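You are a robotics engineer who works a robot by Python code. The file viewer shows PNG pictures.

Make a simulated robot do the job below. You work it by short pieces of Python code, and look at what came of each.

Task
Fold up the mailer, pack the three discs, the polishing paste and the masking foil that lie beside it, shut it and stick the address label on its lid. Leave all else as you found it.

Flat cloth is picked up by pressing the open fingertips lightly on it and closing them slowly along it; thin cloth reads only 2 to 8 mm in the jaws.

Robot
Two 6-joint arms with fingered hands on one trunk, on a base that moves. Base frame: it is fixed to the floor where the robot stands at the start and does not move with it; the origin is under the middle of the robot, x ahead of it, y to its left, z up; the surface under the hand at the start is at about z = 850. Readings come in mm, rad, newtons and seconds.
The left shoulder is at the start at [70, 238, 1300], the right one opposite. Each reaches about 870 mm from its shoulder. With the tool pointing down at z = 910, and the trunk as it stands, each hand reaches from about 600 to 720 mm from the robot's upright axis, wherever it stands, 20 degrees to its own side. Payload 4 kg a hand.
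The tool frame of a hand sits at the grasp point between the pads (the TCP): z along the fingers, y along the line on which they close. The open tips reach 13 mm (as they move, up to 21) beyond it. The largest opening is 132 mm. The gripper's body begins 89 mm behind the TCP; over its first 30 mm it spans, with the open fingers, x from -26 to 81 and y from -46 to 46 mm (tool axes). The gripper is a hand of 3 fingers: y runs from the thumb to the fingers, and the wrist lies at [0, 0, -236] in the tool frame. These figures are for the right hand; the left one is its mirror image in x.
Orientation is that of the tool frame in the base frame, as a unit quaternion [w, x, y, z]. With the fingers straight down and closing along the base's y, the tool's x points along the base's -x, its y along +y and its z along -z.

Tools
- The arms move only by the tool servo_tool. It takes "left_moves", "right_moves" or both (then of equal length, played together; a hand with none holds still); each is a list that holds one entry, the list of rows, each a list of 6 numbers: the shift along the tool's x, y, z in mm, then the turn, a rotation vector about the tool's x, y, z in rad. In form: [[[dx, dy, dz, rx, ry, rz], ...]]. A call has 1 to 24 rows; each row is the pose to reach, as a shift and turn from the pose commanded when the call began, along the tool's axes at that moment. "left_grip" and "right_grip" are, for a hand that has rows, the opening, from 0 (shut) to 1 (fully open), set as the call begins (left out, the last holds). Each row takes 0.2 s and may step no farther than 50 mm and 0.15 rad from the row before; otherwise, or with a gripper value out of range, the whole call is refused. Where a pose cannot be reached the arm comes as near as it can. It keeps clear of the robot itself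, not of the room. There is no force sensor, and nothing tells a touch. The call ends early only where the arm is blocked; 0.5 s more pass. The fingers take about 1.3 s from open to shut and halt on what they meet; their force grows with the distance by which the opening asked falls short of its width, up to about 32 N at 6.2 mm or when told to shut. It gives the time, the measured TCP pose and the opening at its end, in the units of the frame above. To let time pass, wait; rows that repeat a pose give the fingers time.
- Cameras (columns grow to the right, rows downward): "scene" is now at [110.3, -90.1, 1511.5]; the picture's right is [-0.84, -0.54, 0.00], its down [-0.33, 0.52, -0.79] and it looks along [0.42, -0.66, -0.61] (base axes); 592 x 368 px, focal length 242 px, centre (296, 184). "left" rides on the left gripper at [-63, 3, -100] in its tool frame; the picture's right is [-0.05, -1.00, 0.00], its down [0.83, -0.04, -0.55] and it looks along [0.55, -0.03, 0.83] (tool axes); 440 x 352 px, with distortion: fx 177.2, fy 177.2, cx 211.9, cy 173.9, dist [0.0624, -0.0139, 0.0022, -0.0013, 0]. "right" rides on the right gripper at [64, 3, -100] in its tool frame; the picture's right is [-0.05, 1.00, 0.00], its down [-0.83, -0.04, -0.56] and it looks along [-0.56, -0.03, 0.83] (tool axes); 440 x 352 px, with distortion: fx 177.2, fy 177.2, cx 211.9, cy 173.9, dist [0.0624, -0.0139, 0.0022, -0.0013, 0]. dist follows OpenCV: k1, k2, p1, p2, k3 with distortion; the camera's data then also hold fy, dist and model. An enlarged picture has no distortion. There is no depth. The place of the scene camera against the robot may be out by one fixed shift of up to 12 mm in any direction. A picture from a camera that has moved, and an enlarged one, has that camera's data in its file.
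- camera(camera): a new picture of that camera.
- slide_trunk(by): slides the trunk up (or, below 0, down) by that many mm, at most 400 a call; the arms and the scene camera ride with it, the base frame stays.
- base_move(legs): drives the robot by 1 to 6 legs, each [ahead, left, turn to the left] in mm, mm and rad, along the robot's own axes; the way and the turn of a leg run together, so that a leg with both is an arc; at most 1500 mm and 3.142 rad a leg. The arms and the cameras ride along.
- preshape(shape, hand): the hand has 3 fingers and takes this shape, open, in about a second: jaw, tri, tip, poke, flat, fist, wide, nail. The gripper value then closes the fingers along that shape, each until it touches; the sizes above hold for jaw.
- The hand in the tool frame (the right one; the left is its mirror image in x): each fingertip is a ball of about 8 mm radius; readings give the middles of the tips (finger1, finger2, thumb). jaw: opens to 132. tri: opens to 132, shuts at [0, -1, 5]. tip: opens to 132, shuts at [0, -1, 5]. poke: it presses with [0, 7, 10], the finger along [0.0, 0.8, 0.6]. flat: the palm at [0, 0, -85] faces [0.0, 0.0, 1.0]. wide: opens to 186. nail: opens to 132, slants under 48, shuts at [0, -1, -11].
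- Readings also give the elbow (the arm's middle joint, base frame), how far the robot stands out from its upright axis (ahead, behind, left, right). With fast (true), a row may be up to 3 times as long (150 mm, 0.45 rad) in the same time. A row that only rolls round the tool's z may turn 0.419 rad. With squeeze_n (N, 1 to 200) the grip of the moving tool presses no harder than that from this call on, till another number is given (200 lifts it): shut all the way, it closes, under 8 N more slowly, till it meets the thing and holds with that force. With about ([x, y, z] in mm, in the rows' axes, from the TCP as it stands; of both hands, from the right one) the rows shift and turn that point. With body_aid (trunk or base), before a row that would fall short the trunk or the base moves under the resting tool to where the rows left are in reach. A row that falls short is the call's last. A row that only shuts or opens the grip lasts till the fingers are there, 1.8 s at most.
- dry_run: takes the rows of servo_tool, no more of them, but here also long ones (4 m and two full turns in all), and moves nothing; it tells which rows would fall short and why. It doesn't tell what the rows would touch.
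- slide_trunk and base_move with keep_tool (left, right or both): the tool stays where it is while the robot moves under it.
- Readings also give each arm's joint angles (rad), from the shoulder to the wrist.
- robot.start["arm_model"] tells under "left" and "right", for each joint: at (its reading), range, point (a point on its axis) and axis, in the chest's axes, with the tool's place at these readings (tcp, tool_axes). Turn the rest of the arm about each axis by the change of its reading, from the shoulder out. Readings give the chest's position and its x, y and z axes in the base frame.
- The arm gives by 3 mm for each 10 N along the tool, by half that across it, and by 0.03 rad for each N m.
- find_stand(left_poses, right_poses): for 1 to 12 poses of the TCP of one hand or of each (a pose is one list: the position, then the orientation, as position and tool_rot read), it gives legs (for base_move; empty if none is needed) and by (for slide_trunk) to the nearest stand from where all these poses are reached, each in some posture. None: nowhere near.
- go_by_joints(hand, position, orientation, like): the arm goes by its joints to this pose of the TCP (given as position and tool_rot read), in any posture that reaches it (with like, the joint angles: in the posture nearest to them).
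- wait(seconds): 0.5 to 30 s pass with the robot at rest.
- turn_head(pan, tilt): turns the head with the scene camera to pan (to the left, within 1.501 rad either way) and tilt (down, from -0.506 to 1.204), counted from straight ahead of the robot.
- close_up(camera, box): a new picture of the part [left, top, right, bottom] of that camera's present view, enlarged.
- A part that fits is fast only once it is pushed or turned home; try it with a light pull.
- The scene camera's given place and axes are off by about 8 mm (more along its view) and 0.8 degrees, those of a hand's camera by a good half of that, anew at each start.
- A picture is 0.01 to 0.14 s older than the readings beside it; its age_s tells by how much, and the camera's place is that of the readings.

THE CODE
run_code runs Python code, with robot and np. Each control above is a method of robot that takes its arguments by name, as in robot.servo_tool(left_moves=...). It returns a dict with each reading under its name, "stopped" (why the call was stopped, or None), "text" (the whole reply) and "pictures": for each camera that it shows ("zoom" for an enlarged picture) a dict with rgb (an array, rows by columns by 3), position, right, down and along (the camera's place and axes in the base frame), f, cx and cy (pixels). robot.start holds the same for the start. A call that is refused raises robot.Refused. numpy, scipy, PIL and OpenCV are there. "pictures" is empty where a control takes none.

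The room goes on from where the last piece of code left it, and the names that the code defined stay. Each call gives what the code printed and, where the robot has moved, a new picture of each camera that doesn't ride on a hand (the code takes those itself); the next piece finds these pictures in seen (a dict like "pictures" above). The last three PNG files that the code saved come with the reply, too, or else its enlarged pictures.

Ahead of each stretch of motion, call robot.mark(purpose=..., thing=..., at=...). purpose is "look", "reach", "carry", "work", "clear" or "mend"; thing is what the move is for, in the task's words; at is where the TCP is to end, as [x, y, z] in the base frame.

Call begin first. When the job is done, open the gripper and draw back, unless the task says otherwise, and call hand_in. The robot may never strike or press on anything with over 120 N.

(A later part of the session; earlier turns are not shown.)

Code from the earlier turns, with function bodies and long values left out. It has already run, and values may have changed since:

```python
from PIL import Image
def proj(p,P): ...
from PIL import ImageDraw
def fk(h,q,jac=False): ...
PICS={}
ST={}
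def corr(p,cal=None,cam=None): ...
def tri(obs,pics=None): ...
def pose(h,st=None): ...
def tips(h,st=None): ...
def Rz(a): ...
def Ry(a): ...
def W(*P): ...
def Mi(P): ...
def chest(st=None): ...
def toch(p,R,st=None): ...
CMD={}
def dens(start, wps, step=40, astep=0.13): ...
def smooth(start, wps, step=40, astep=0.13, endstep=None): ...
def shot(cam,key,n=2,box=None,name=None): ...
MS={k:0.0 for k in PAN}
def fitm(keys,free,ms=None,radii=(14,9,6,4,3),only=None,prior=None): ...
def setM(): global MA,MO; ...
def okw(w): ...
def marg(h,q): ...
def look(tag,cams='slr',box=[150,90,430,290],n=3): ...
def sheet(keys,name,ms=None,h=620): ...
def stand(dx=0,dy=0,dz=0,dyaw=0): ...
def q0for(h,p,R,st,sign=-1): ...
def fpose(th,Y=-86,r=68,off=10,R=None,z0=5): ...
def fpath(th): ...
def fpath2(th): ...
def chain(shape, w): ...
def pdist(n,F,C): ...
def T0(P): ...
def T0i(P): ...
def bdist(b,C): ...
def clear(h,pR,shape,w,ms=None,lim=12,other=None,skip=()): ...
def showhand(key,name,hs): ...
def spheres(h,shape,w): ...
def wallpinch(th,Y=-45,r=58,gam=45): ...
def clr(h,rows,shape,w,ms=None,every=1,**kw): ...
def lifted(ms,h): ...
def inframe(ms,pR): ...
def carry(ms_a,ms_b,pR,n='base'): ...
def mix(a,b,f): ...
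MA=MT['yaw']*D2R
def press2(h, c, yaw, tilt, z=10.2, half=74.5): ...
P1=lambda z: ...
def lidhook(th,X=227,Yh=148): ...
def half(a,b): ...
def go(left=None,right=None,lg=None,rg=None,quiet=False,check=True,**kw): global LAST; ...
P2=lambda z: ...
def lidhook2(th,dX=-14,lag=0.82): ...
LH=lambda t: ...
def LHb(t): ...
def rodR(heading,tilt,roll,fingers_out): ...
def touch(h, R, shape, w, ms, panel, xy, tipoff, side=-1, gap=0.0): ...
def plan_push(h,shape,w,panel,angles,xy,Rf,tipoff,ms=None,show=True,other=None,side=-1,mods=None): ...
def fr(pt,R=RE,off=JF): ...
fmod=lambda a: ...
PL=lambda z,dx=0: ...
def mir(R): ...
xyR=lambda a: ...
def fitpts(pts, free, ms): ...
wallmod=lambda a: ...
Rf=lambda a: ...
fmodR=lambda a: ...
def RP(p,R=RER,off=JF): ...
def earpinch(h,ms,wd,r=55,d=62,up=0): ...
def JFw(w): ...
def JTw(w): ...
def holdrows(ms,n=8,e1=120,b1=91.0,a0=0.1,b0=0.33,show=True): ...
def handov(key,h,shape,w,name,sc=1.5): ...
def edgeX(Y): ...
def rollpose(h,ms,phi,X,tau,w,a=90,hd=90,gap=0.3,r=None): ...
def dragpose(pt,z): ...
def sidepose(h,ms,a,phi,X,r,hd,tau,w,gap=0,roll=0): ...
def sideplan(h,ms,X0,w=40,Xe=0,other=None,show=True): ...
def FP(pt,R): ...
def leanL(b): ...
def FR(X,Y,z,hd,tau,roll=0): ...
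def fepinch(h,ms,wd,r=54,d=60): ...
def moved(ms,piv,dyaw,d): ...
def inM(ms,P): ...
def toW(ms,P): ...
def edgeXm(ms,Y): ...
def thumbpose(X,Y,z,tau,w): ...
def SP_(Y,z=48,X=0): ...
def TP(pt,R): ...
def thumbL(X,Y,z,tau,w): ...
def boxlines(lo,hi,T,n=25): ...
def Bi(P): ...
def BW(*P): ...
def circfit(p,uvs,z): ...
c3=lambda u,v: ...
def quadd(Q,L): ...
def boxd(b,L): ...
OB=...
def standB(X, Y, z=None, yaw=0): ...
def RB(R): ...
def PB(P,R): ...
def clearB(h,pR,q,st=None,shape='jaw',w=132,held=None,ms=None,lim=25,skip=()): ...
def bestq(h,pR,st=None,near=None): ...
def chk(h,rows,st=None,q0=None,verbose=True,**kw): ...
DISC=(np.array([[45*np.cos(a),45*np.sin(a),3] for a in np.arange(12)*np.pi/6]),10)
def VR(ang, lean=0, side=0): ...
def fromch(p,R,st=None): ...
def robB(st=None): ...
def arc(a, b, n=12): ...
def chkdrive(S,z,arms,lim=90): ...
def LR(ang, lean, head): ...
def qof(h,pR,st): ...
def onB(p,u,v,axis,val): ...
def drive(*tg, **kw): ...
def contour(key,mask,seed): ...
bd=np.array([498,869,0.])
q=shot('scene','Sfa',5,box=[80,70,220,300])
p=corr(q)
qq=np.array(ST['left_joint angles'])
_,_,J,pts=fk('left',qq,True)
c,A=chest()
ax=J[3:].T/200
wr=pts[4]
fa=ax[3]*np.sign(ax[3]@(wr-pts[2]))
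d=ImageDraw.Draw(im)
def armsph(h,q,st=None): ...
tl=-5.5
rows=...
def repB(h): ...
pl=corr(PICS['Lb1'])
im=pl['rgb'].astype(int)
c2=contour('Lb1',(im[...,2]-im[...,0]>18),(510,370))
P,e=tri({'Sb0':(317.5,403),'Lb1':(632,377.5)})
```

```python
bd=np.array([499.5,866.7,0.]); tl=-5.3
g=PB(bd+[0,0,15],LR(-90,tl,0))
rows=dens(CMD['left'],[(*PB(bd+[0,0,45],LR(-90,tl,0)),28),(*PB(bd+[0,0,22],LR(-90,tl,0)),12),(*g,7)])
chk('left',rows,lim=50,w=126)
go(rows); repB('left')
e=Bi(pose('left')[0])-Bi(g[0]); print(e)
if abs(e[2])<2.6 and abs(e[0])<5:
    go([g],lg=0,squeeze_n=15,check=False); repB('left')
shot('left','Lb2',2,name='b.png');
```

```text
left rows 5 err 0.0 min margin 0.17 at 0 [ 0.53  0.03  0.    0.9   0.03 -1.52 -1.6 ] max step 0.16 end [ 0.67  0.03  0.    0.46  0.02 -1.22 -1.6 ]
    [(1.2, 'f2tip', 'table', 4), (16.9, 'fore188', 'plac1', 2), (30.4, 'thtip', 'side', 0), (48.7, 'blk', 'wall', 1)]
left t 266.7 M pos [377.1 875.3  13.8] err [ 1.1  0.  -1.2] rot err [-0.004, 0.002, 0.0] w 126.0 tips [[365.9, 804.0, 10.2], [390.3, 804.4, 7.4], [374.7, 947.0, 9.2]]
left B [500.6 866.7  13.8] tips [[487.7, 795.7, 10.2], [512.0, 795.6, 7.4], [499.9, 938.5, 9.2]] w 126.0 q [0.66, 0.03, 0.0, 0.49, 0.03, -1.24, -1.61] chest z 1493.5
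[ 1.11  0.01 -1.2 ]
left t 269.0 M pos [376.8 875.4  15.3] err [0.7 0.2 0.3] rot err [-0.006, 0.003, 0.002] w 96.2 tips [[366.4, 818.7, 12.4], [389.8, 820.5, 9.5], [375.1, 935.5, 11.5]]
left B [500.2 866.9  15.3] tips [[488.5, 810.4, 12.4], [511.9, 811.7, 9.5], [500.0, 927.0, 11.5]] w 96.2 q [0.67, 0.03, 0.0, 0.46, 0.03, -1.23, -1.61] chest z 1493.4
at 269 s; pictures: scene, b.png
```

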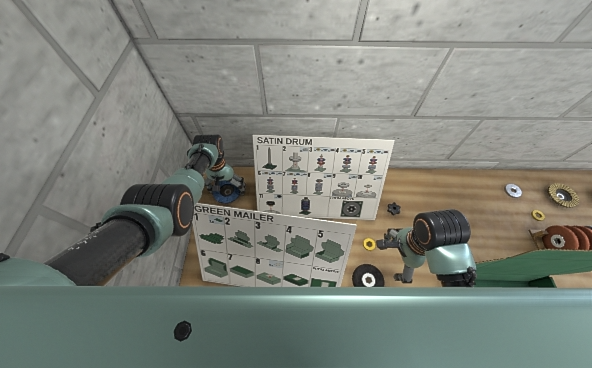

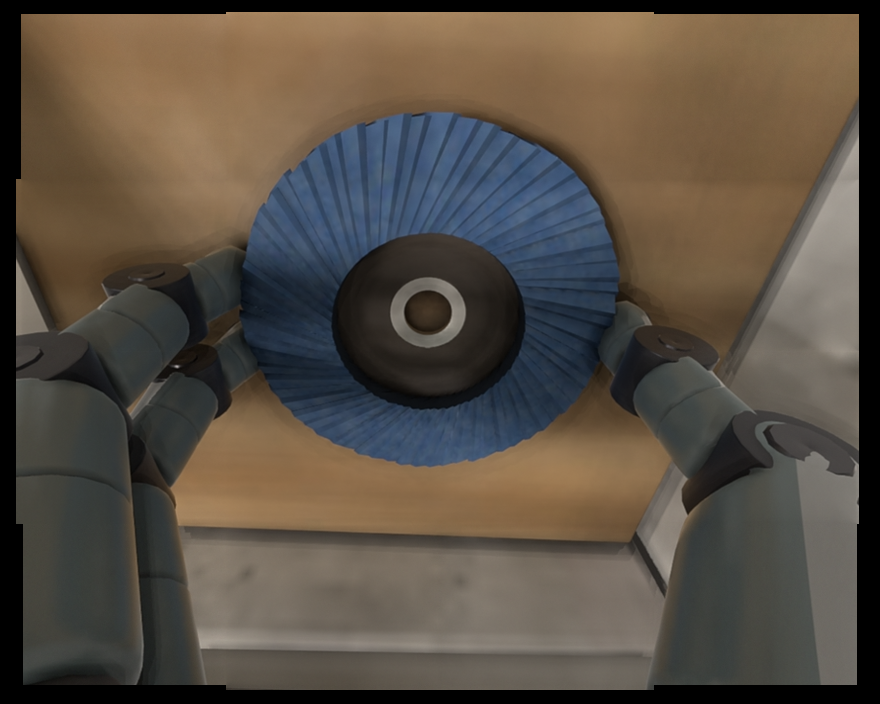

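```python
Lt=((530,240,-275),LR(-90,30,0))
HD=(DISC[0]@Ry(0).T,11)
rows=dens(CMD['left'],[(*PB(bd+[0,0,24],LR(-90,tl,0)),9)])
rows+=smooth(rows[-1],[PB(bd+[0,-2,100],LR(-90,tl,0)),PB(bd+[-2,-4,170],LR(-90,-1,0)),PB((494,858,270),LR(-90,15,0)),fromch(*Lt)],step=38)
Q=chk('left',rows,lim=50,w=100,held=HD)
SB2=(-340,-190,0); mid=(-300,550,0)
S=arc(robB(),mid,10)[2][:10]+arc(mid,SB2,14)[2][:14]
pr=toch(*pose('right'))
chkdrive(S,1493,{'left':(*Lt,Q[-1],dict(w=100,held=HD)),'right':(*pr,np.array(ST['right_joint angles']),dict(w=76))},lim=100)
robot.mark(purpose='carry',thing='blue disc',at=W(15,38,17).tolist())
go(rows); repB('left')
shot('left','Lb3',2,name='b.png');
```

```text
left rows 11 err 0.0 min margin 0.07 at 10 [ 0.3   0.    0.    2.16  0.   -1.94 -1.57] max step 0.27 end [ 0.3   0.    0.    2.16  0.   -1.94 -1.57]
    [(5.9, 'held', 'table', 0), (20.0, 'fore188', 'plac1', 0), (44.6, 'thtip', 'side', 0), (48.5, 'blk', 'wall', 1)]
left [(26.6, 'f1tip', 'tuck', 21), (58.3, 'thtip', 'side', 0), (60.6, 'held', 'plac1', 4), (76.3, 'held', 'wall', 0), (90.5, 'held', 'lid', 22), (97.4, 'held', 'duL', 22)]
right [(52.4, 'cam', 'plac1', 0), (58.5, 'f1tip', 'riL', 13), (58.5, 'f2tip', 'front', 13), (58.9, 'f1tip', 'inL', 13), (58.9, 'f2tip', 'ouR', 17), (59.0, 'f1tip', 'ouL', 13)]
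left t 271.7 M pos [364.2 861.3 368.2] err [0.5 0.1 0.6] rot err [0.002, -0.001, -0.006] w 95.8 tips [[357.7, 804.8, 358.5], [378.6, 807.6, 370.6], [364.6, 921.5, 365.5]]
left B [487.3 853.1 368.2] tips [[479.5, 796.7, 358.5], [500.5, 799.1, 370.6], [489.2, 913.2, 365.5]] w 95.8 q [0.29, 0.03, 0.0, 2.18, 0.03, -1.95, -1.56] chest z 1493.0
at 272 s; pictures: scene, b.png
```

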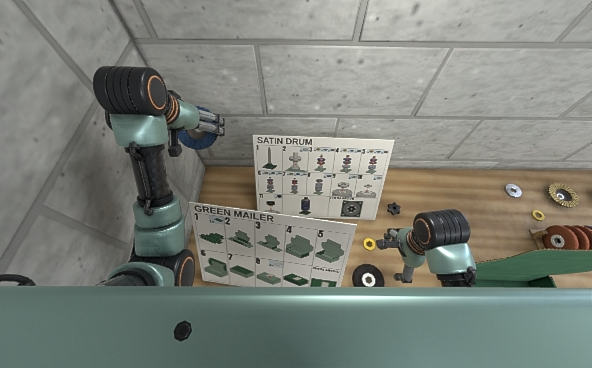

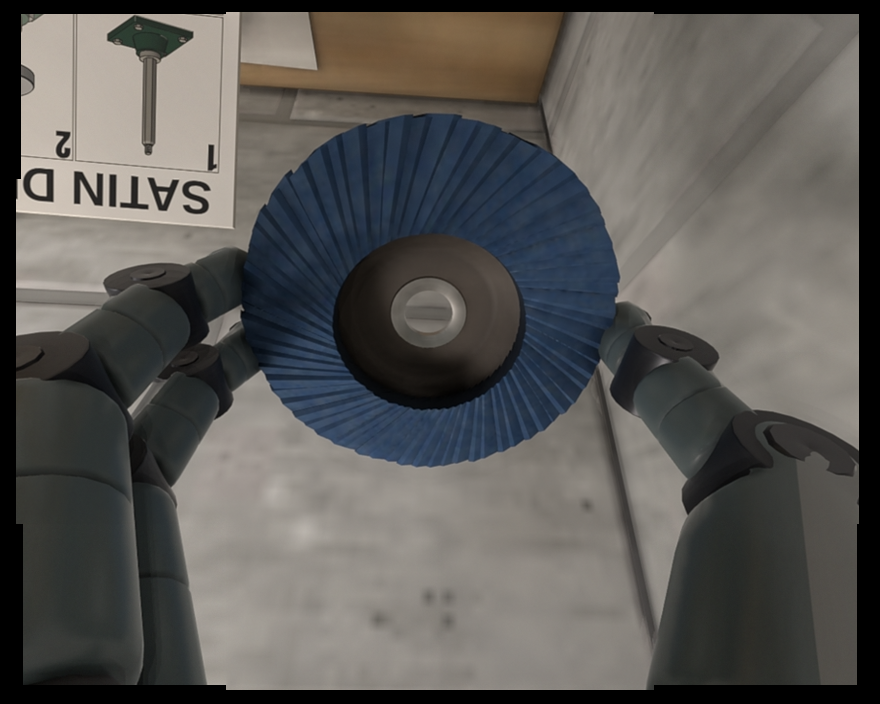

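```python
SBX=(-375,-185,0); mid=(-310,560,0)
S=arc(robB(),mid,10)[2][:10]+arc(mid,SBX,24)[2][:24]
chkdrive(S,1493,{'left':(*toch(*pose('left')),np.array(ST['left_joint angles']),dict(w=100,held=HD)),'right':(*toch(*pose('right')),np.array(ST['right_joint angles']),dict(w=76))},lim=100)
drive(mid,SBX)
ks=look('h1','sl',box=[110,70,340,240])
m=fitm(ks[:1],['x','y','yaw','front','back','lid','tuck','duL','duR'])
sheet(ks,'a.png',m,h=700); repB('left')
```

```text
left [(42.9, 'held', 'tuck', 31), (54.9, 'elbow', 'side', 0), (61.1, 'held', 'plac1', 4), (75.9, 'held', 'wall', 0)]
right [(52.4, 'cam', 'plac1', 0), (62.3, 'f1tip', 'ouL', 15), (62.4, 'f2tip', 'front', 15), (63.8, 'f1tip', 'riL', 15), (64.4, 'f2tip', 'inL', 15), (65.8, 'f1tip', 'feL', 15)]
legs [[-268.6745, -48.3954, -0.0048], [-65.0, -745.0, 0.0]] t 277.5 stand [-385.1 -186.9   -1.2] chest z 1493.4 []
fit {'x': 377.9, 'y': 126.9, 'yaw': 10.9, 'front': 88.3, 'back': 84.8, 'lid': 3.4, 'tuck': 1.8, 'duL': 7.5, 'duR': 2.2} med 0.59
left B [148.5  43.6 368.8] tips [[139.3, -11.2, 358.2], [160.3, -10.7, 371.2], [151.9, 103.6, 366.1]] w 95.3 q [0.29, 0.03, 0.0, 2.18, 0.03, -1.95, -1.56] chest z 1493.4
at 278 s; pictures: scene, a.png
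```

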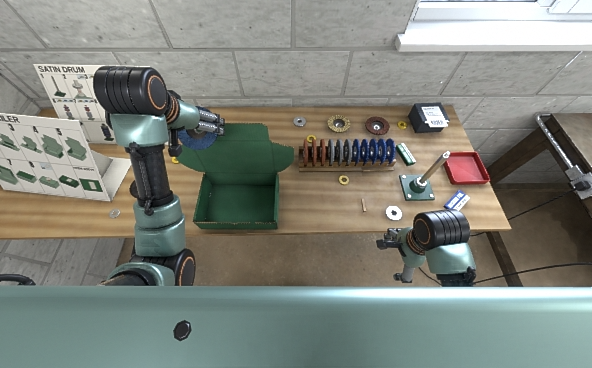

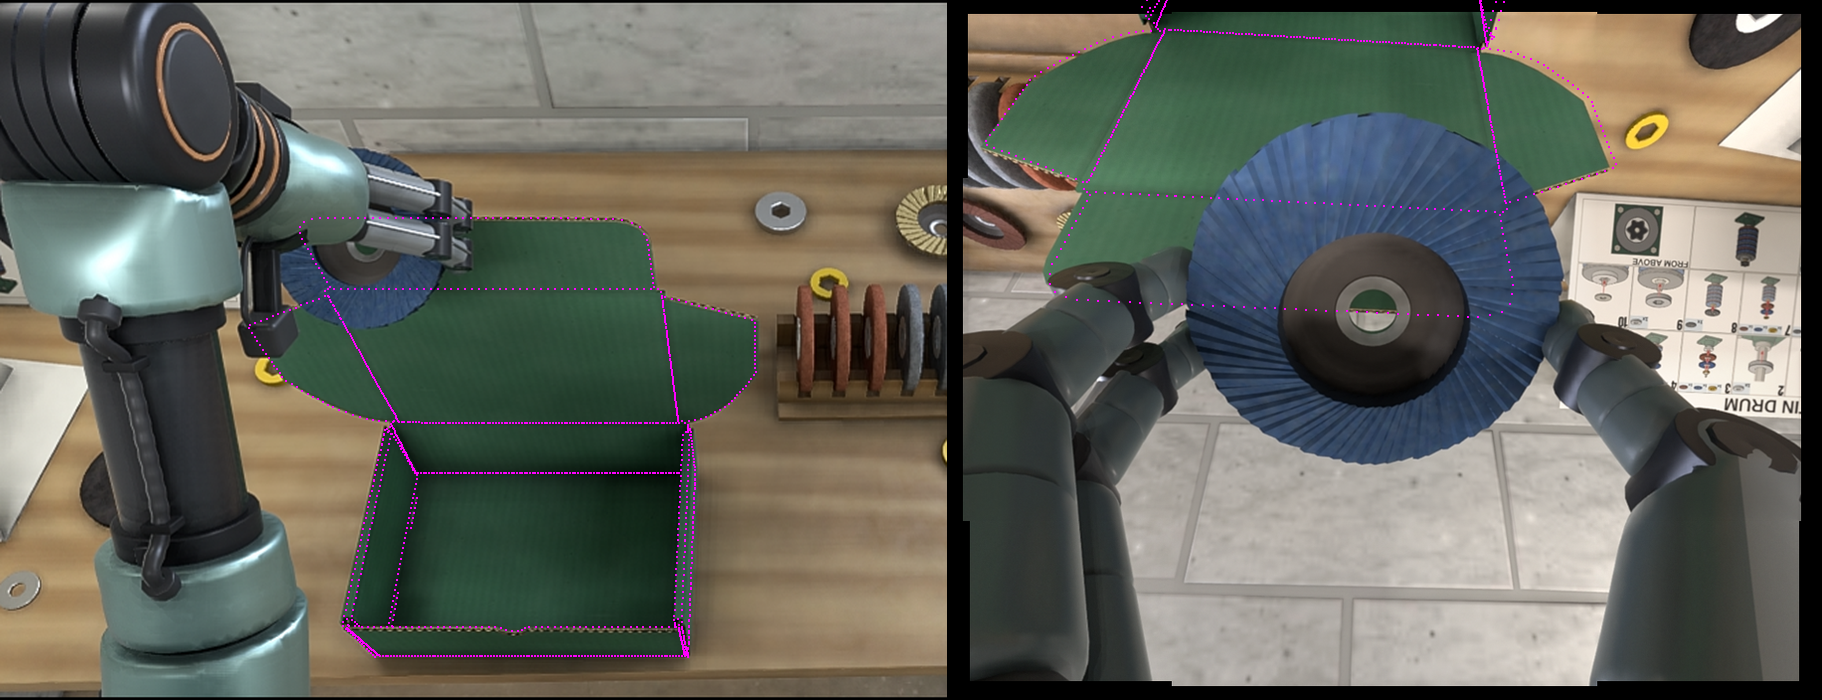

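```python
MS.update(m); setM()
def PM(P,R): return W(*P),Rz(MA)@R
sp=np.array([8,38,0.]); V=LR(-90,-1,0)
rows=smooth(CMD['left'],[PM(sp+[0,0,285],LR(-90,22,0)),PM(sp+[-3,0,190],LR(-90,8,0)),PM(sp+[0,0,100],V),PM(sp+[0,0,45],V)],step=42)
rows+=dens(rows[-1],[(*PM(sp+[0,0,26],V),19),(*PM(sp+[0,0,18.5],V),8)])
Q=chk('left',rows,lim=45,w=100,held=HD)
robot.mark(purpose='carry',thing='blue disc',at=rows[-1][0].tolist())
go(rows)
shot('left','Lb4',2,name='b.png');
```

```text
left rows 10 err 0.0 min margin 0.09 at 0 [ 0.21 -0.    0.    2.17 -0.   -1.92 -1.58] max step 0.18 end [ 0.31 -0.    0.    1.06 -0.   -1.39 -1.57]
    [(1.6, 'held', 'base', 9), (3.7, 'held', 'table', 9), (21.1, 'thtip', 'inL', 6), (21.6, 'thtip', 'riL', 6), (25.6, 'thtip', 'reL', 7), (26.4, 'held', 'back', 9), (28.0, 'thtip', 'feL', 9), (28.1, 'thtip', 'ouL', 6), (32.5, 'held', 'lid', 6), (32.5, 'held', 'tuck', 0), (41.5, 'cam', 'front', 9)]
left t 280.2 M pos [ 8.7 38.5 17.5] err [ 0.7  0.5 -1. ] rot err [0.006, 0.004, -0.001] w 94.6 tips [[-3.5, -16.5, 12.3], [21.2, -15.4, 12.5], [8.9, 98.7, 14.5]]
at 280 s; pictures: scene, b.png
```

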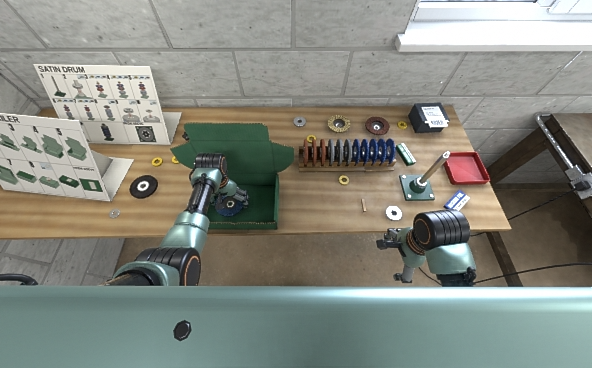

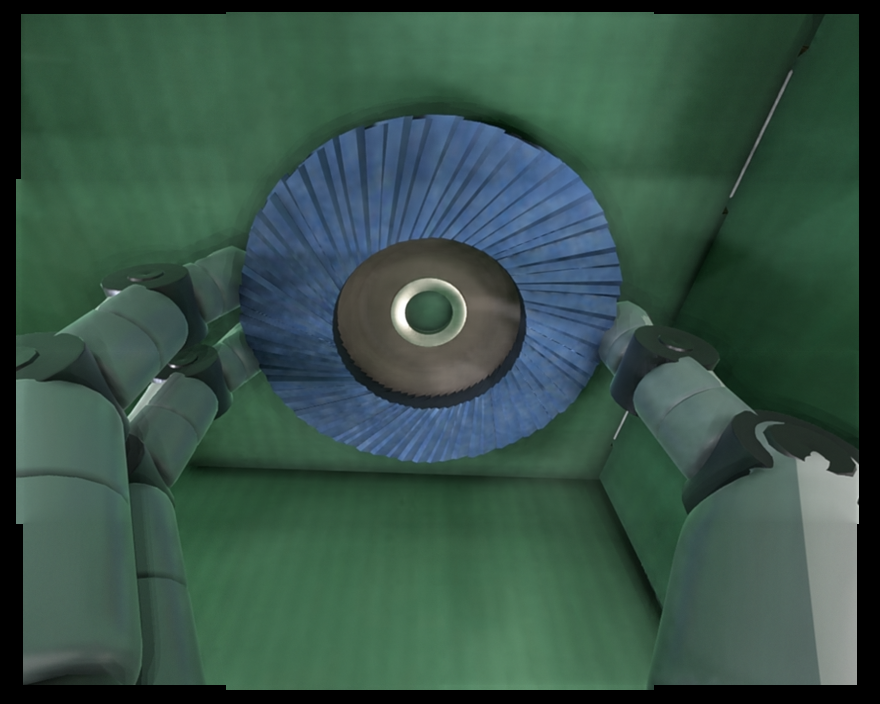

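```python
up_=PM(sp+[-14,0,165],LR(-90,3,0))
robot.mark(purpose='clear',thing='blue disc',at=up_[0].tolist())
go([CMD['left']],lg=119/132,check=False,quiet=True)
rows=smooth(CMD['left'],[PM(sp+[0,0,50],V),PM(sp+[-4,0,110],V),up_],step=40)
chk('left',rows,lim=30,w=119)
go(rows); repB('left')
shot('scene','Sr1',6,box=[320,95,520,230],name='a.png'); shot('left','Lb5',2,name='b.png');
```

```text
left rows 4 err 0.0 min margin 0.14 at 3 [ 0.19 -0.    0.    1.69 -0.01 -1.82 -1.57] max step 0.17 end [ 0.19 -0.    0.    1.69 -0.01 -1.82 -1.57]
    [(11.6, 'thtip', 'inL', 0), (13.0, 'thtip', 'riL', 1), (16.1, 'thtip', 'reL', 0), (18.6, 'thtip', 'ouL', 0), (19.8, 'thtip', 'feL', 0)]
left t 283.1 M pos [ -4.8  40.  163.8] err [ 1.2  2.  -1.2] rot err [0.005, -0.0, -0.001] w 119.1 tips [[-16.6, -27.6, 157.0], [7.7, -26.8, 159.1], [-5.1, 108.4, 159.8]]
left B [ 99.3  42.7 163.8] tips [[86.3, -24.7, 157.0], [110.6, -24.3, 159.1], [100.1, 111.0, 159.8]] w 119.1 q [0.18, 0.0, 0.0, 1.7, -0.0, -1.83, -1.57] chest z 1493.4
at 283 s; pictures: scene, a.png, b.png
```

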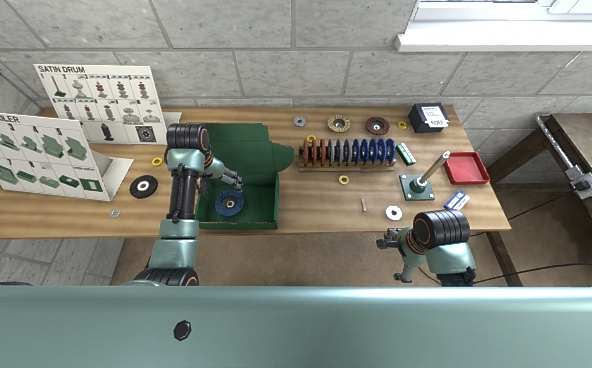

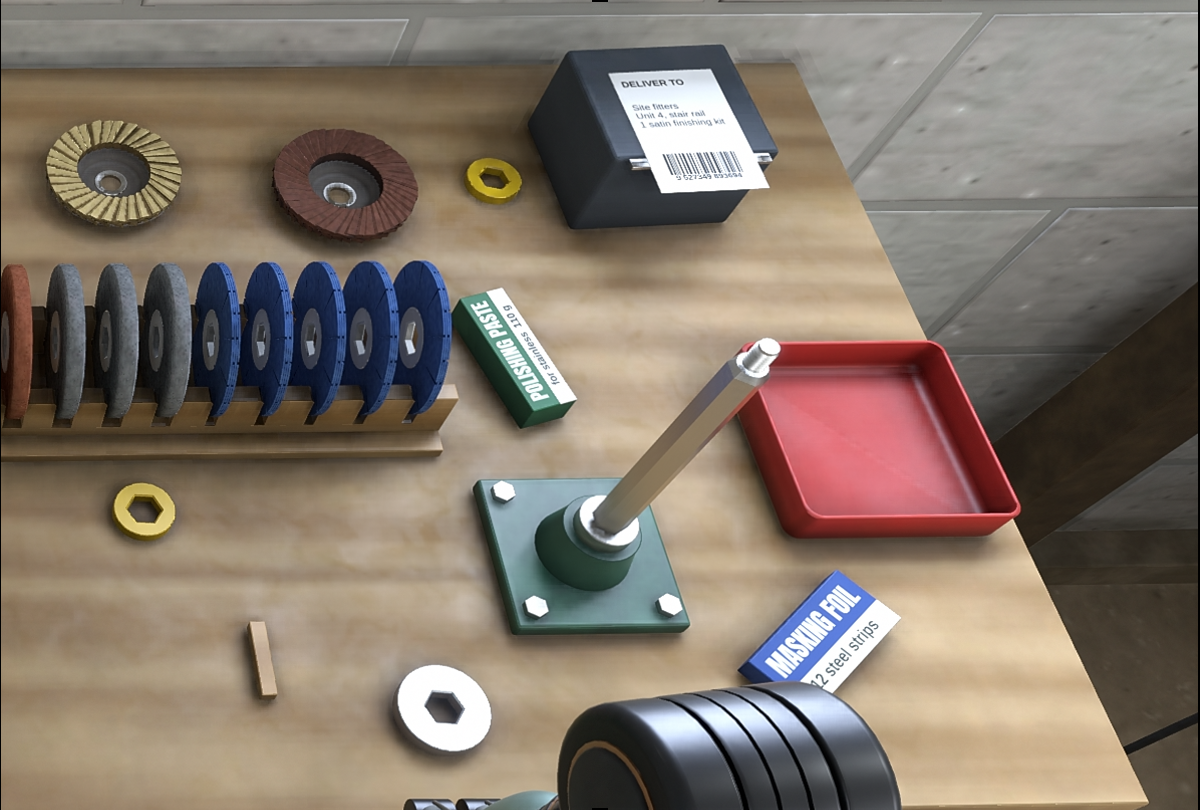

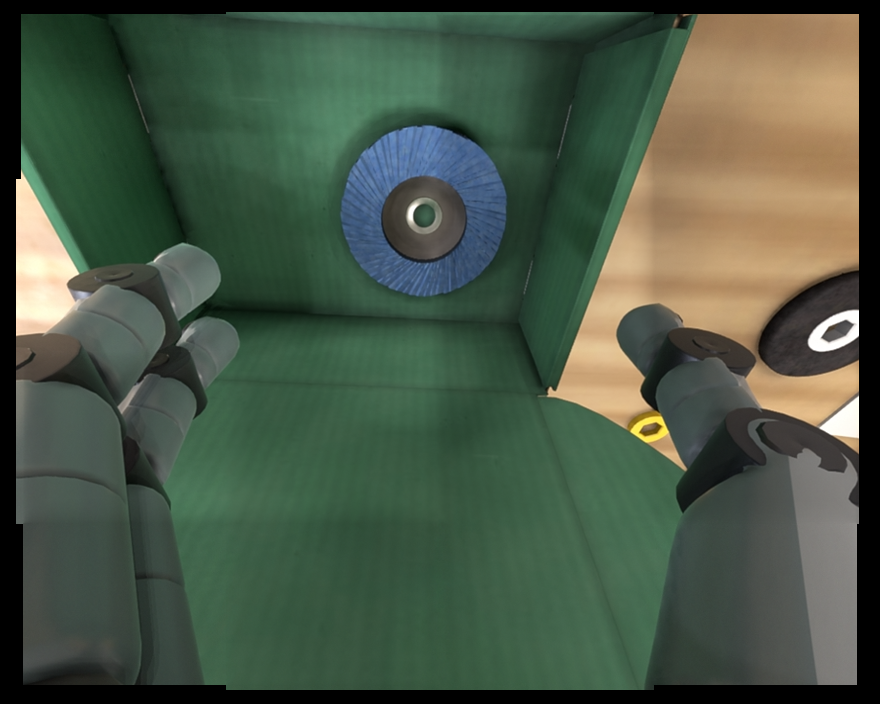

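```python
p=corr(PICS['Sr1'])
def hgt(p,top,bot):
    b=onB(p,*bot,2,0); zs=np.arange(0,300,0.25); e=[np.linalg.norm(proj(p,BW(b[0],b[1],z))[0]-top) for z in zs]; return b.round(1),zs[np.argmin(e)],round(min(e),1)
print('paste',hgt(p,(532,412),(521,428)),hgt(p,(577,400),(564,417)),hgt(p,(460,298),(452,314)))
Pp=np.array([onB(p,u,v,2,22) for u,v in [(460,298),(502,288),(577,400),(532,412)]]); print(Pp.round(1),Pp.mean(0),np.linalg.norm(np.diff(Pp,axis=0),axis=1))
print('foil',hgt(p,(747,663),(738,670)))
Pf=np.array([onB(p,u,v,2,14) for u,v in [(747,663),(837,572),(901,618)]]); print(Pf.round(1),(Pf[0]+Pf[2])/2,np.linalg.norm(np.diff(Pf,axis=0),axis=1))
print('plate',[onB(p,u,v,2,10).round(0) for u,v in [(478,480),(640,478),(690,627),(514,628)]])
print('disp',hgt(p,(605,158),(571,229)),hgt(p,(777,155),(722,222)),hgt(p,(570,51),(528,124)))
im=p['rgb'].astype(int)
print('yellow',circfit(p,[(46,170),(108,121),(181,172),(120,221),(65,135),(160,135),(70,208)],15),'red',circfit(p,[(275,178),(338,129),(419,188),(355,237),(295,143),(395,148),(300,217)],17))
pl=corr(PICS['Lb5']); im=pl['rgb'].astype(int); c2=contour('Lb5',(im[...,2]-im[...,1]>8),(360,210)); x,e=circfit(pl,c2[::6],16); print('blue in box',Mi(BW(x[0],x[1],0)),x[2],e)
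```

```text
paste (array([ 270.5, -653.9,    0. ]), np.float64(19.0), np.float64(0.6)) (array([ 279. , -685.6,    0. ]), np.float64(20.5), np.float64(0.1)) (array([ 368.3, -628.1,    0. ]), np.float64(17.5), np.float64(1.1))
[[ 365.3 -625.1   22. ]
 [ 373.7 -656.6   22. ]
 [ 278.  -684.6   22. ]
 [ 268.8 -651.9   22. ]] [ 321.43 -654.57   22.  ] [32.66 99.68 33.92]
foil (array([  89.3, -745.4,    0. ]), np.float64(10.5), np.float64(0.1))
[[  87.8 -742.9   14. ]
 [ 149.5 -820.2   14. ]
 [ 116.7 -848.8   14. ]] [ 102.25 -795.88   14.  ] [98.9  43.59]
plate [array([ 224., -610.,   10.]), array([ 223., -717.,   10.]), array([ 115., -718.,   10.]), array([ 116., -608.,   10.])]
disp (array([ 445.7, -733.8,   -0. ]), np.float64(68.25), np.float64(9.9)) (array([ 450.7, -848.2,    0. ]), np.float64(71.0), np.float64(2.4)) (array([ 551.8, -727.9,    0. ]), np.float64(73.5), np.float64(1.3))
yellow (array([ 494.7, -397.1,   50.4]), np.float64(1.6)) red (array([ 478.5, -568.6,   52.8]), np.float64(1.5))
blue in box [10.47 39.71  0.  ] 53.3 1.0
at 283 s; pictures: none, as the robot has not moved
```

```python
OB['disp']=([445,-850,0],[558,-727,74]); OB['spl']=([115,-718,0],[224,-608,14]); OB['hub']=([138,-693,0],[198,-633,50])
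def armsnow(wl=120,wr=76,hl=None,hr=None):
    return {'left':(*toch(*pose('left')),np.array(ST['left_joint angles']),dict(w=wl,held=hl)),'right':(*toch(*pose('right')),np.array(ST['right_joint angles']),dict(w=wr,held=hr))}
def way(*tg,n=14):
    a=robB(); S=[]
    for b in tg: S+=arc(a,b,n)[2][:n]; a=np.array(b,float)
    return S
yd=np.array([494.5,-397,0.])
tg=[(-385,-560,0),(-42,-625,0)]
chkdrive(way(*tg),1493,armsnow(),lim=100)
st=standB(-42,-625,1493); pR=PB(yd+[0,0,14.5],LR(-90,0,0)); print(qof('left',pR,st))
robot.mark(purpose='reach',thing='yellow disc',at=pR[0].tolist())
drive(*tg); repB('left')
shot('left','Ly0',3,name='b.png');
```

```text
left [(32.4, 'f1tip', 'rack', 21), (58.1, 'blk', 'tuck', 0), (68.1, 'f1tip', 'riR', 4), (68.4, 'blk', 'lid', 0), (68.5, 'f1tip', 'ouR', 4), (69.4, 'f1tip', 'inR', 4)]
right []
(np.float64(0.11941172496077804), array([ 0.49, -0.02,  0.  ,  0.76, -0.02, -1.26, -1.55]))
legs [[4.1885, -372.9865, 0.0211], [343.0, -65.0, 0.0]] t 288.0 stand [ -45.2 -620.4    0.7] chest z 1493.6 []
left B [ 430.  -374.8  164.2] tips [[419.3, -442.7, 157.6], [443.6, -441.4, 159.7], [428.6, -306.5, 160.0]] w 119.1 q [0.18, 0.01, 0.0, 1.7, 0.0, -1.83, -1.57] chest z 1493.6
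at 288 s; pictures: scene, b.png
```

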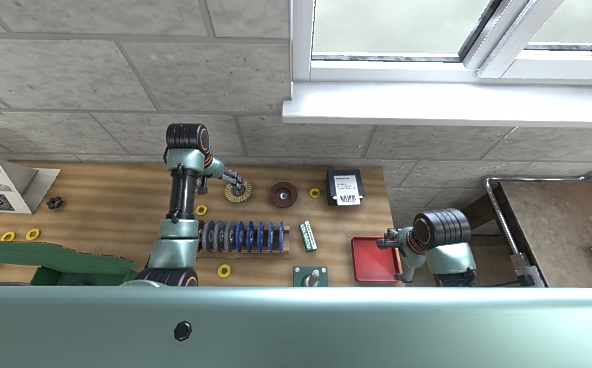

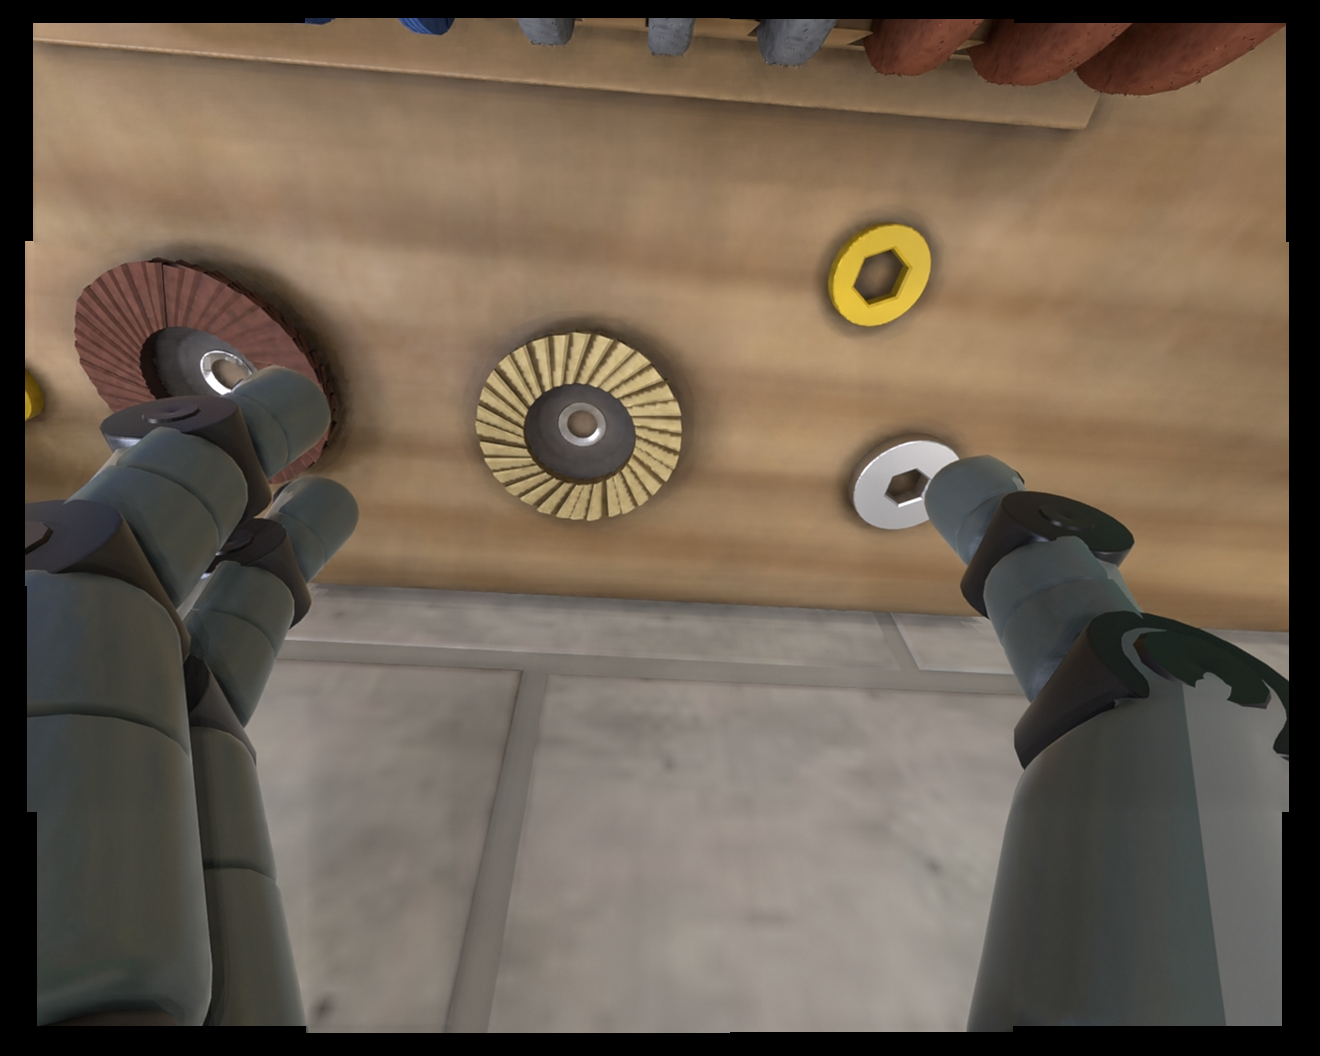

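```python
shot('scene','Sy0',6,box=[215,160,375,290],name='a.png')
pl=corr(PICS['Ly0']); p=corr(PICS['Sy0'])
pts=[(477,415),(495,372),(530,342),(580,333),(630,346),(668,380),(682,428),(668,475),(635,507),(590,520),(535,510),(495,470)]
for z in (12,16): print(z,circfit(pl,pts,z))
print('hole',onB(pl,581.5,424.5,2,2),'red hole',onB(pl,226,373,2,2))
```

```text
12 (array([ 499.8, -399.5,   51.1]), np.float64(1.8))
16 (array([ 497.7, -399.2,   50.2]), np.float64(1.7))
hole [ 497.97 -399.95    2.  ] red hole [ 482.46 -572.02    2.  ]
at 288 s; pictures: a.png
```

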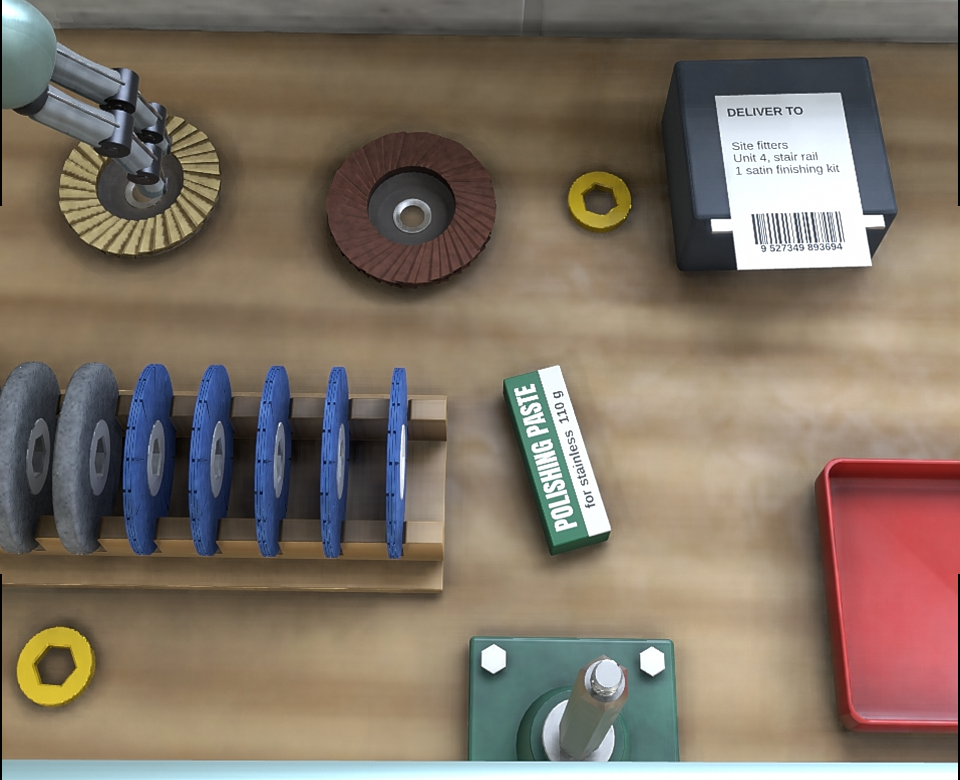

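```python
yd=np.array([496,-399,0.]); V0=LR(-90,0,0)
def pickdisc(d,zg=15,Rg=None,lg=None,via=120):
    Rg=V0 if Rg is None else Rg
    rows=smooth(CMD['left'],[PB(d+[-8,2,via],Rg),PB(d+[0,0,48],Rg)],step=38)
    g=PB(d+[0,0,zg],Rg); rows+=dens(rows[-1],[(*PB(d+[0,0,zg+8],Rg),26),(*g,8)])
    chk('left',rows,lim=40,w=122)
    robot.mark(purpose='reach',thing=THING,at=g[0].tolist())
    go(rows,lg=lg,quiet=True); repB('left'); e=Bi(pose('left')[0])-Bi(g[0])
    if abs(e[2])<2.8 and abs(e[0])<5: go([g],lg=0,squeeze_n=15,check=False,quiet=True); repB('left')
    else: print('not closed',e)
THING='yellow disc'; pickdisc(yd)
shot('left','Ly1',2,name='b.png');
```

```text
left rows 6 err 0.0 min margin 0.09 at 1 [ 0.4  -0.05  0.    1.27 -0.05 -1.66 -1.57] max step 0.22 end [ 0.54 -0.04  0.    0.69 -0.04 -1.23 -1.55]
    [(2.3, 'f1tip', 'table', 5)]
left B [ 494.7 -401.    15.2] tips [[482.9, -468.7, 9.5], [507.3, -467.7, 10.3], [493.9, -332.7, 10.8]] w 119.1 q [0.51, -0.04, 0.0, 0.74, -0.04, -1.25, -1.55] chest z 1493.6
left B [ 494.6 -401.1   15.1] tips [[482.7, -453.6, 10.3], [506.7, -453.5, 9.8], [494.1, -343.4, 9.5]] w 92.9 q [0.51, -0.04, 0.0, 0.75, -0.04, -1.25, -1.55] chest z 1493.6
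at 292 s; pictures: scene, b.png
```

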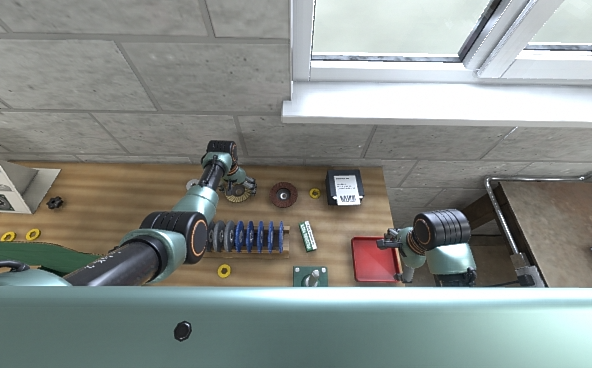

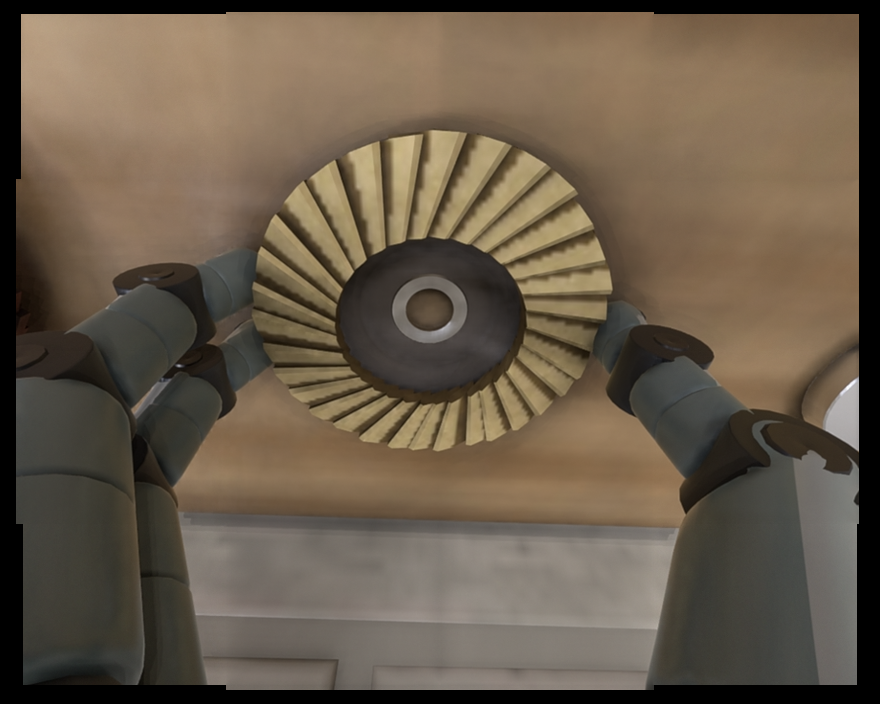

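```python
CAR=((478,232,-475),LR(-90,3,0))
def lift_to_carry(d,Rg):
    rows=dens(CMD['left'],[(*PB(d+[0,0,24],Rg),10)])
    rows+=smooth(rows[-1],[PB(d+[-3,0,90],Rg),fromch(*CAR)],step=38)
    chk('left',rows,lim=45,w=100,held=HD); return rows
rows=lift_to_carry(yd,V0)
robot.mark(purpose='carry',thing='yellow disc',at=W(10,39,32).tolist())
go(rows,quiet=True); repB('left')
assert ST['left_width']>85
tg=[(-385,-555,0),(-383,-190,0)]
chkdrive(way(*tg),1493,armsnow(wl=100,hl=HD),lim=70)
drive(*tg); repB('left')
ks=look('h2','sl',box=[110,70,340,240])
m=fitm(ks[:1],['x','y','yaw','front','back','lid'])
sheet(ks,'a.png',m,h=700)
```

```text
left rows 6 err 0.0 min margin 0.09 at 2 [ 0.42 -0.05  0.    1.13 -0.05 -1.55 -1.56] max step 0.20 end [ 0.19 -0.02  0.    1.7  -0.03 -1.84 -1.57]
    [(10.0, 'held', 'table', 0), (37.6, 'held', 'rack', 5)]
left B [ 428.8 -382.7  168.4] tips [[417.2, -435.0, 162.6], [441.3, -435.1, 163.7], [428.4, -326.5, 164.0]] w 90.5 q [0.18, -0.02, 0.0, 1.71, -0.02, -1.84, -1.58] chest z 1493.6
left [(34.4, 'held', 'rack', 1), (47.3, 'held', 'duR', 19), (50.7, 'held', 'lid', 21), (61.2, 'blk', 'tuck', 22), (69.8, 'held', 'riR', 21)]
right []
legs [[-339.6136, 67.5342, -0.0125], [2.0, 365.0, 0.0]] t 298.2 stand [-388.9 -190.9    0.3] chest z 1493.2 []
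left B [ 86.   43.5 167.7] tips [[74.2, -8.7, 161.8], [98.3, -8.9, 162.9], [86.0, 99.8, 163.5]] w 90.5 q [0.18, -0.02, 0.0, 1.71, -0.02, -1.84, -1.58] chest z 1493.2
fit {'x': 378.3, 'y': 126.1, 'yaw': 10.8, 'front': 88.2, 'back': 84.8, 'lid': 3.5} med 0.52
at 299 s; pictures: scene, a.png
```

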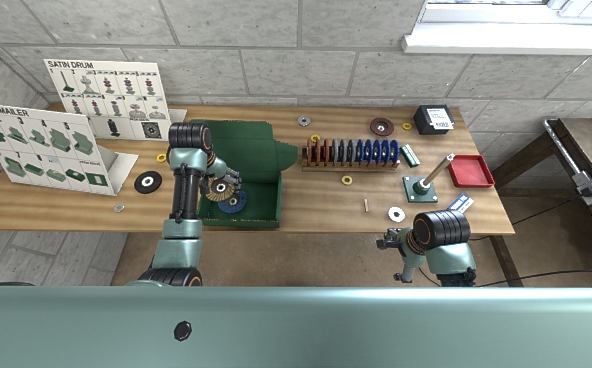

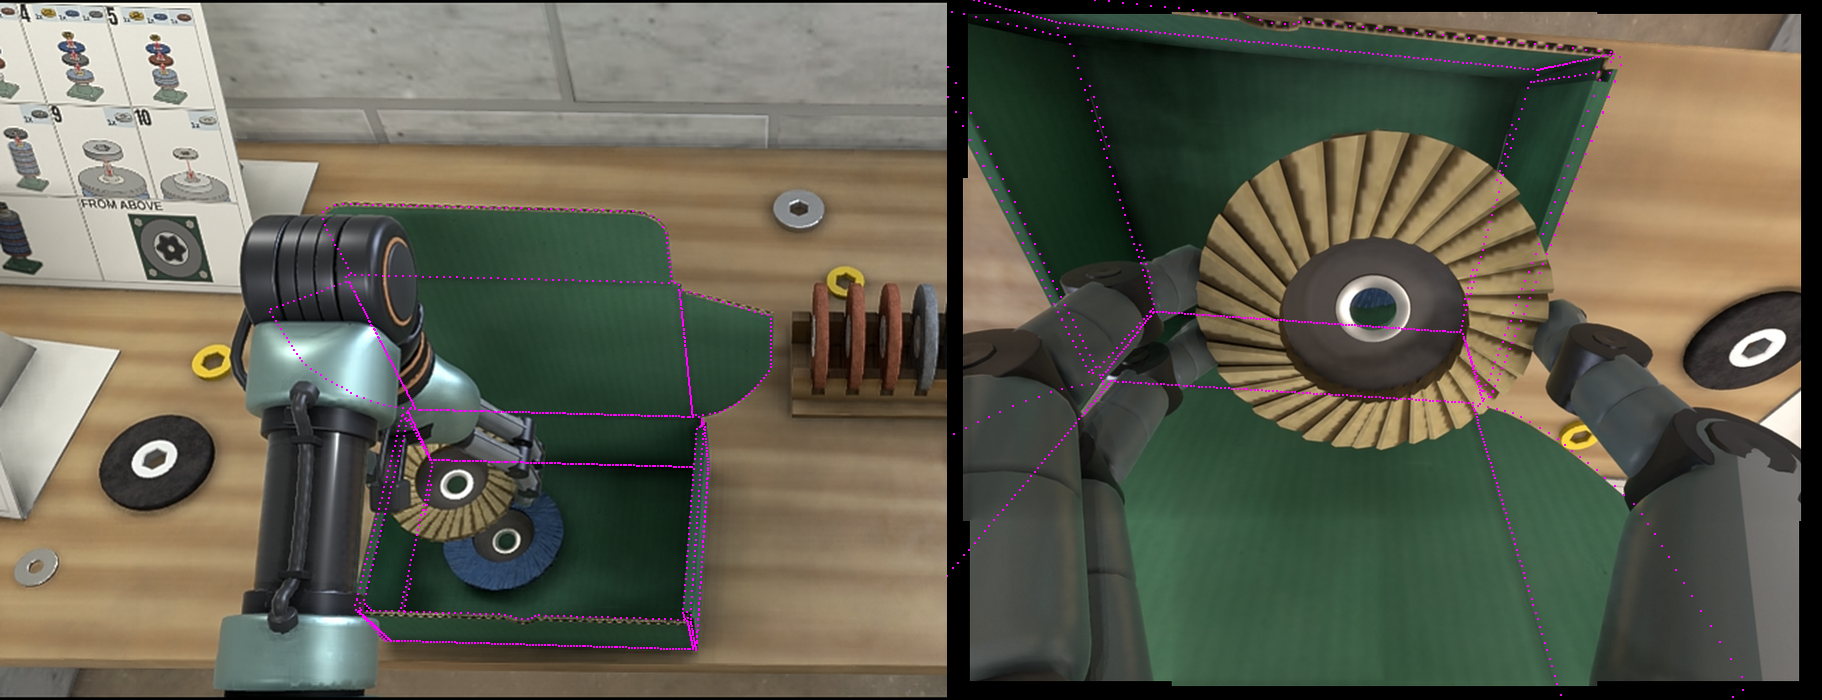

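```python
MS.update(m); setM()
def placedisc(sp,z,wopen=119):
    rows=smooth(CMD['left'],[PM(sp+[-3,0,115],V0),PM(sp+[0,0,z+30],V0)],step=38)
    rows+=dens(rows[-1],[(*PM(sp+[0,0,z+8],V0),23),(*PM(sp+[0,0,z],V0),8)])
    chk('left',rows,lim=40,w=100,held=HD)
    robot.mark(purpose='carry',thing=THING,at=rows[-1][0].tolist())
    go(rows); shot('left','Lq',2,name='b.png')
def letgo(sp,z,wopen=119):
    up_=fromch(*CAR); robot.mark(purpose='clear',thing=THING,at=up_[0].tolist())
    go([CMD['left']],lg=wopen/132,check=False,quiet=True)
    rows=smooth(CMD['left'],[PM(sp+[0,0,z+32],V0),PM(sp+[-5,0,115],V0),up_],step=40)
    chk('left',rows,lim=30,w=wopen); go(rows,quiet=True); repB('left'); shot('left','Lq2',2,name='c.png')
sp=np.array([9,38,0.]); placedisc(sp,33.5)
```

```text
left rows 5 err 0.0 min margin 0.11 at 0 [ 0.25 -0.03  0.    1.51 -0.03 -1.75 -1.59] max step 0.20 end [ 0.32 -0.02  0.    1.09 -0.02 -1.41 -1.59]
    [(17.4, 'held', 'base', 4), (19.5, 'held', 'table', 4), (21.1, 'thtip', 'inL', 2), (22.6, 'thd', 'riL', 2), (25.6, 'thtip', 'reL', 2), (26.8, 'held', 'back', 4), (28.1, 'thtip', 'ouL', 2), (28.6, 'thtip', 'feL', 4), (33.6, 'held', 'lid', 1)]
left t 300.1 M pos [10.6 37.2 34.2] err [ 1.6 -0.8  0.7] rot err [0.0, 0.002, 0.002] w 90.5 tips [[-1.5, -15.0, 28.9], [22.6, -15.3, 28.9], [10.4, 93.4, 29.9]]
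at 300 s; pictures: scene, b.png
```

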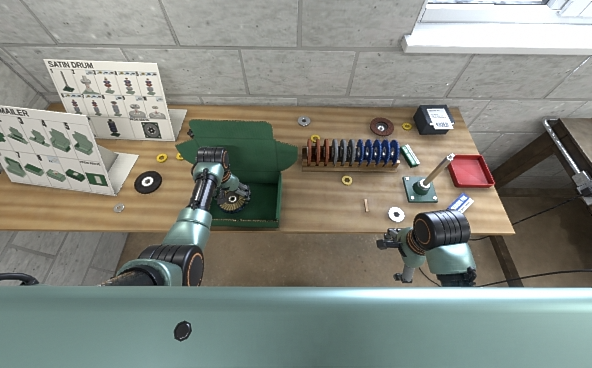

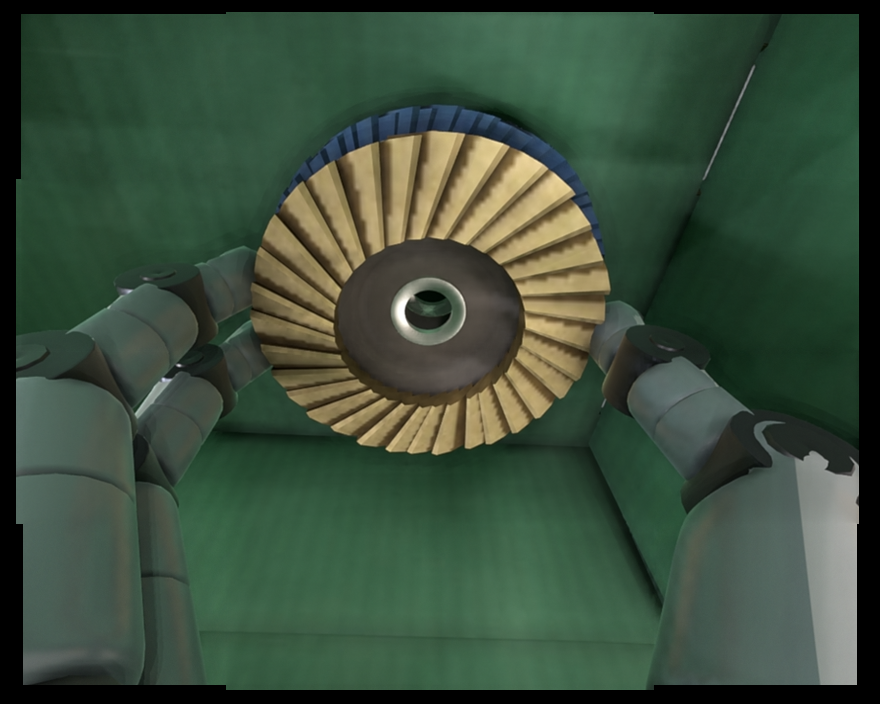

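```python
letgo(sp,33.5)
rd=np.array([480,-570,0.])
for SR in ((-55,-755,0),(-60,-735,-4)):
    tg=[(-385,-600,0),SR]
    chkdrive(way(*tg),1493,armsnow(),lim=100)
    st=standB(SR[0],SR[1],1493,SR[2]); q0=np.array(ST['left_joint angles'])
    rows=smooth(fromch(*CAR,st),[PB(rd+[-8,2,120],V0),PB(rd+[0,0,15],V0)],step=30); chk('left',rows,st,q0,lim=50,w=124)
```

```text
left rows 4 err 0.0 min margin 0.11 at 2 [ 0.24 -0.03  0.    1.53 -0.03 -1.75 -1.59] max step 0.17 end [ 0.19 -0.02  0.    1.7  -0.03 -1.84 -1.57]
    [(11.6, 'thtip', 'inL', 0), (14.9, 'thd', 'riL', 0), (16.1, 'thtip', 'reL', 0), (18.6, 'thtip', 'ouL', 0), (20.7, 'thtip', 'feL', 0)]
left B [ 89.2  43.9 165. ] tips [[77.6, -22.8, 159.9], [101.9, -24.0, 160.8], [88.5, 112.9, 161.3]] w 119.0 q [0.18, -0.02, 0.0, 1.7, -0.02, -1.83, -1.57] chest z 1493.2
left [(34.1, 'f1tip', 'rack', 21), (62.5, 'blk', 'tuck', 5), (69.7, 'f1tip', 'riR', 3), (70.2, 'f1tip', 'inR', 3), (70.9, 'f1tip', 'ouR', 3), (72.3, 'thtip', 'riL', 0)]
right []
left rows 7 err 0.0 min margin 0.02 at 2 [ 0.37 -0.12  0.    1.3  -0.11 -1.67 -1.54] max step 0.17 end [ 0.5  -0.09  0.    0.76 -0.09 -1.26 -1.5 ]
    [(2.3, 'f1tip', 'table', 6), (29.5, 'cam', 'rack', 6), (30.7, 'whouse', 'sill', 4)]
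left [(34.1, 'f1tip', 'rack', 21), (62.5, 'blk', 'tuck', 5), (69.7, 'f1tip', 'riR', 3), (70.2, 'f1tip', 'inR', 3), (70.9, 'f1tip', 'ouR', 3), (72.3, 'thtip', 'riL', 0)]
right []
left rows 6 err 0.0 min margin 0.06 at 1 [ 0.32 -0.08  0.    1.4  -0.08 -1.71 -1.5 ] max step 0.17 end [ 0.45 -0.07  0.    0.83 -0.06 -1.29 -1.45]
    [(2.3, 'f1tip', 'table', 5), (29.5, 'cam', 'rack', 5), (30.4, 'whouse', 'sill', 3)]
at 303 s; pictures: scene, c.png
```

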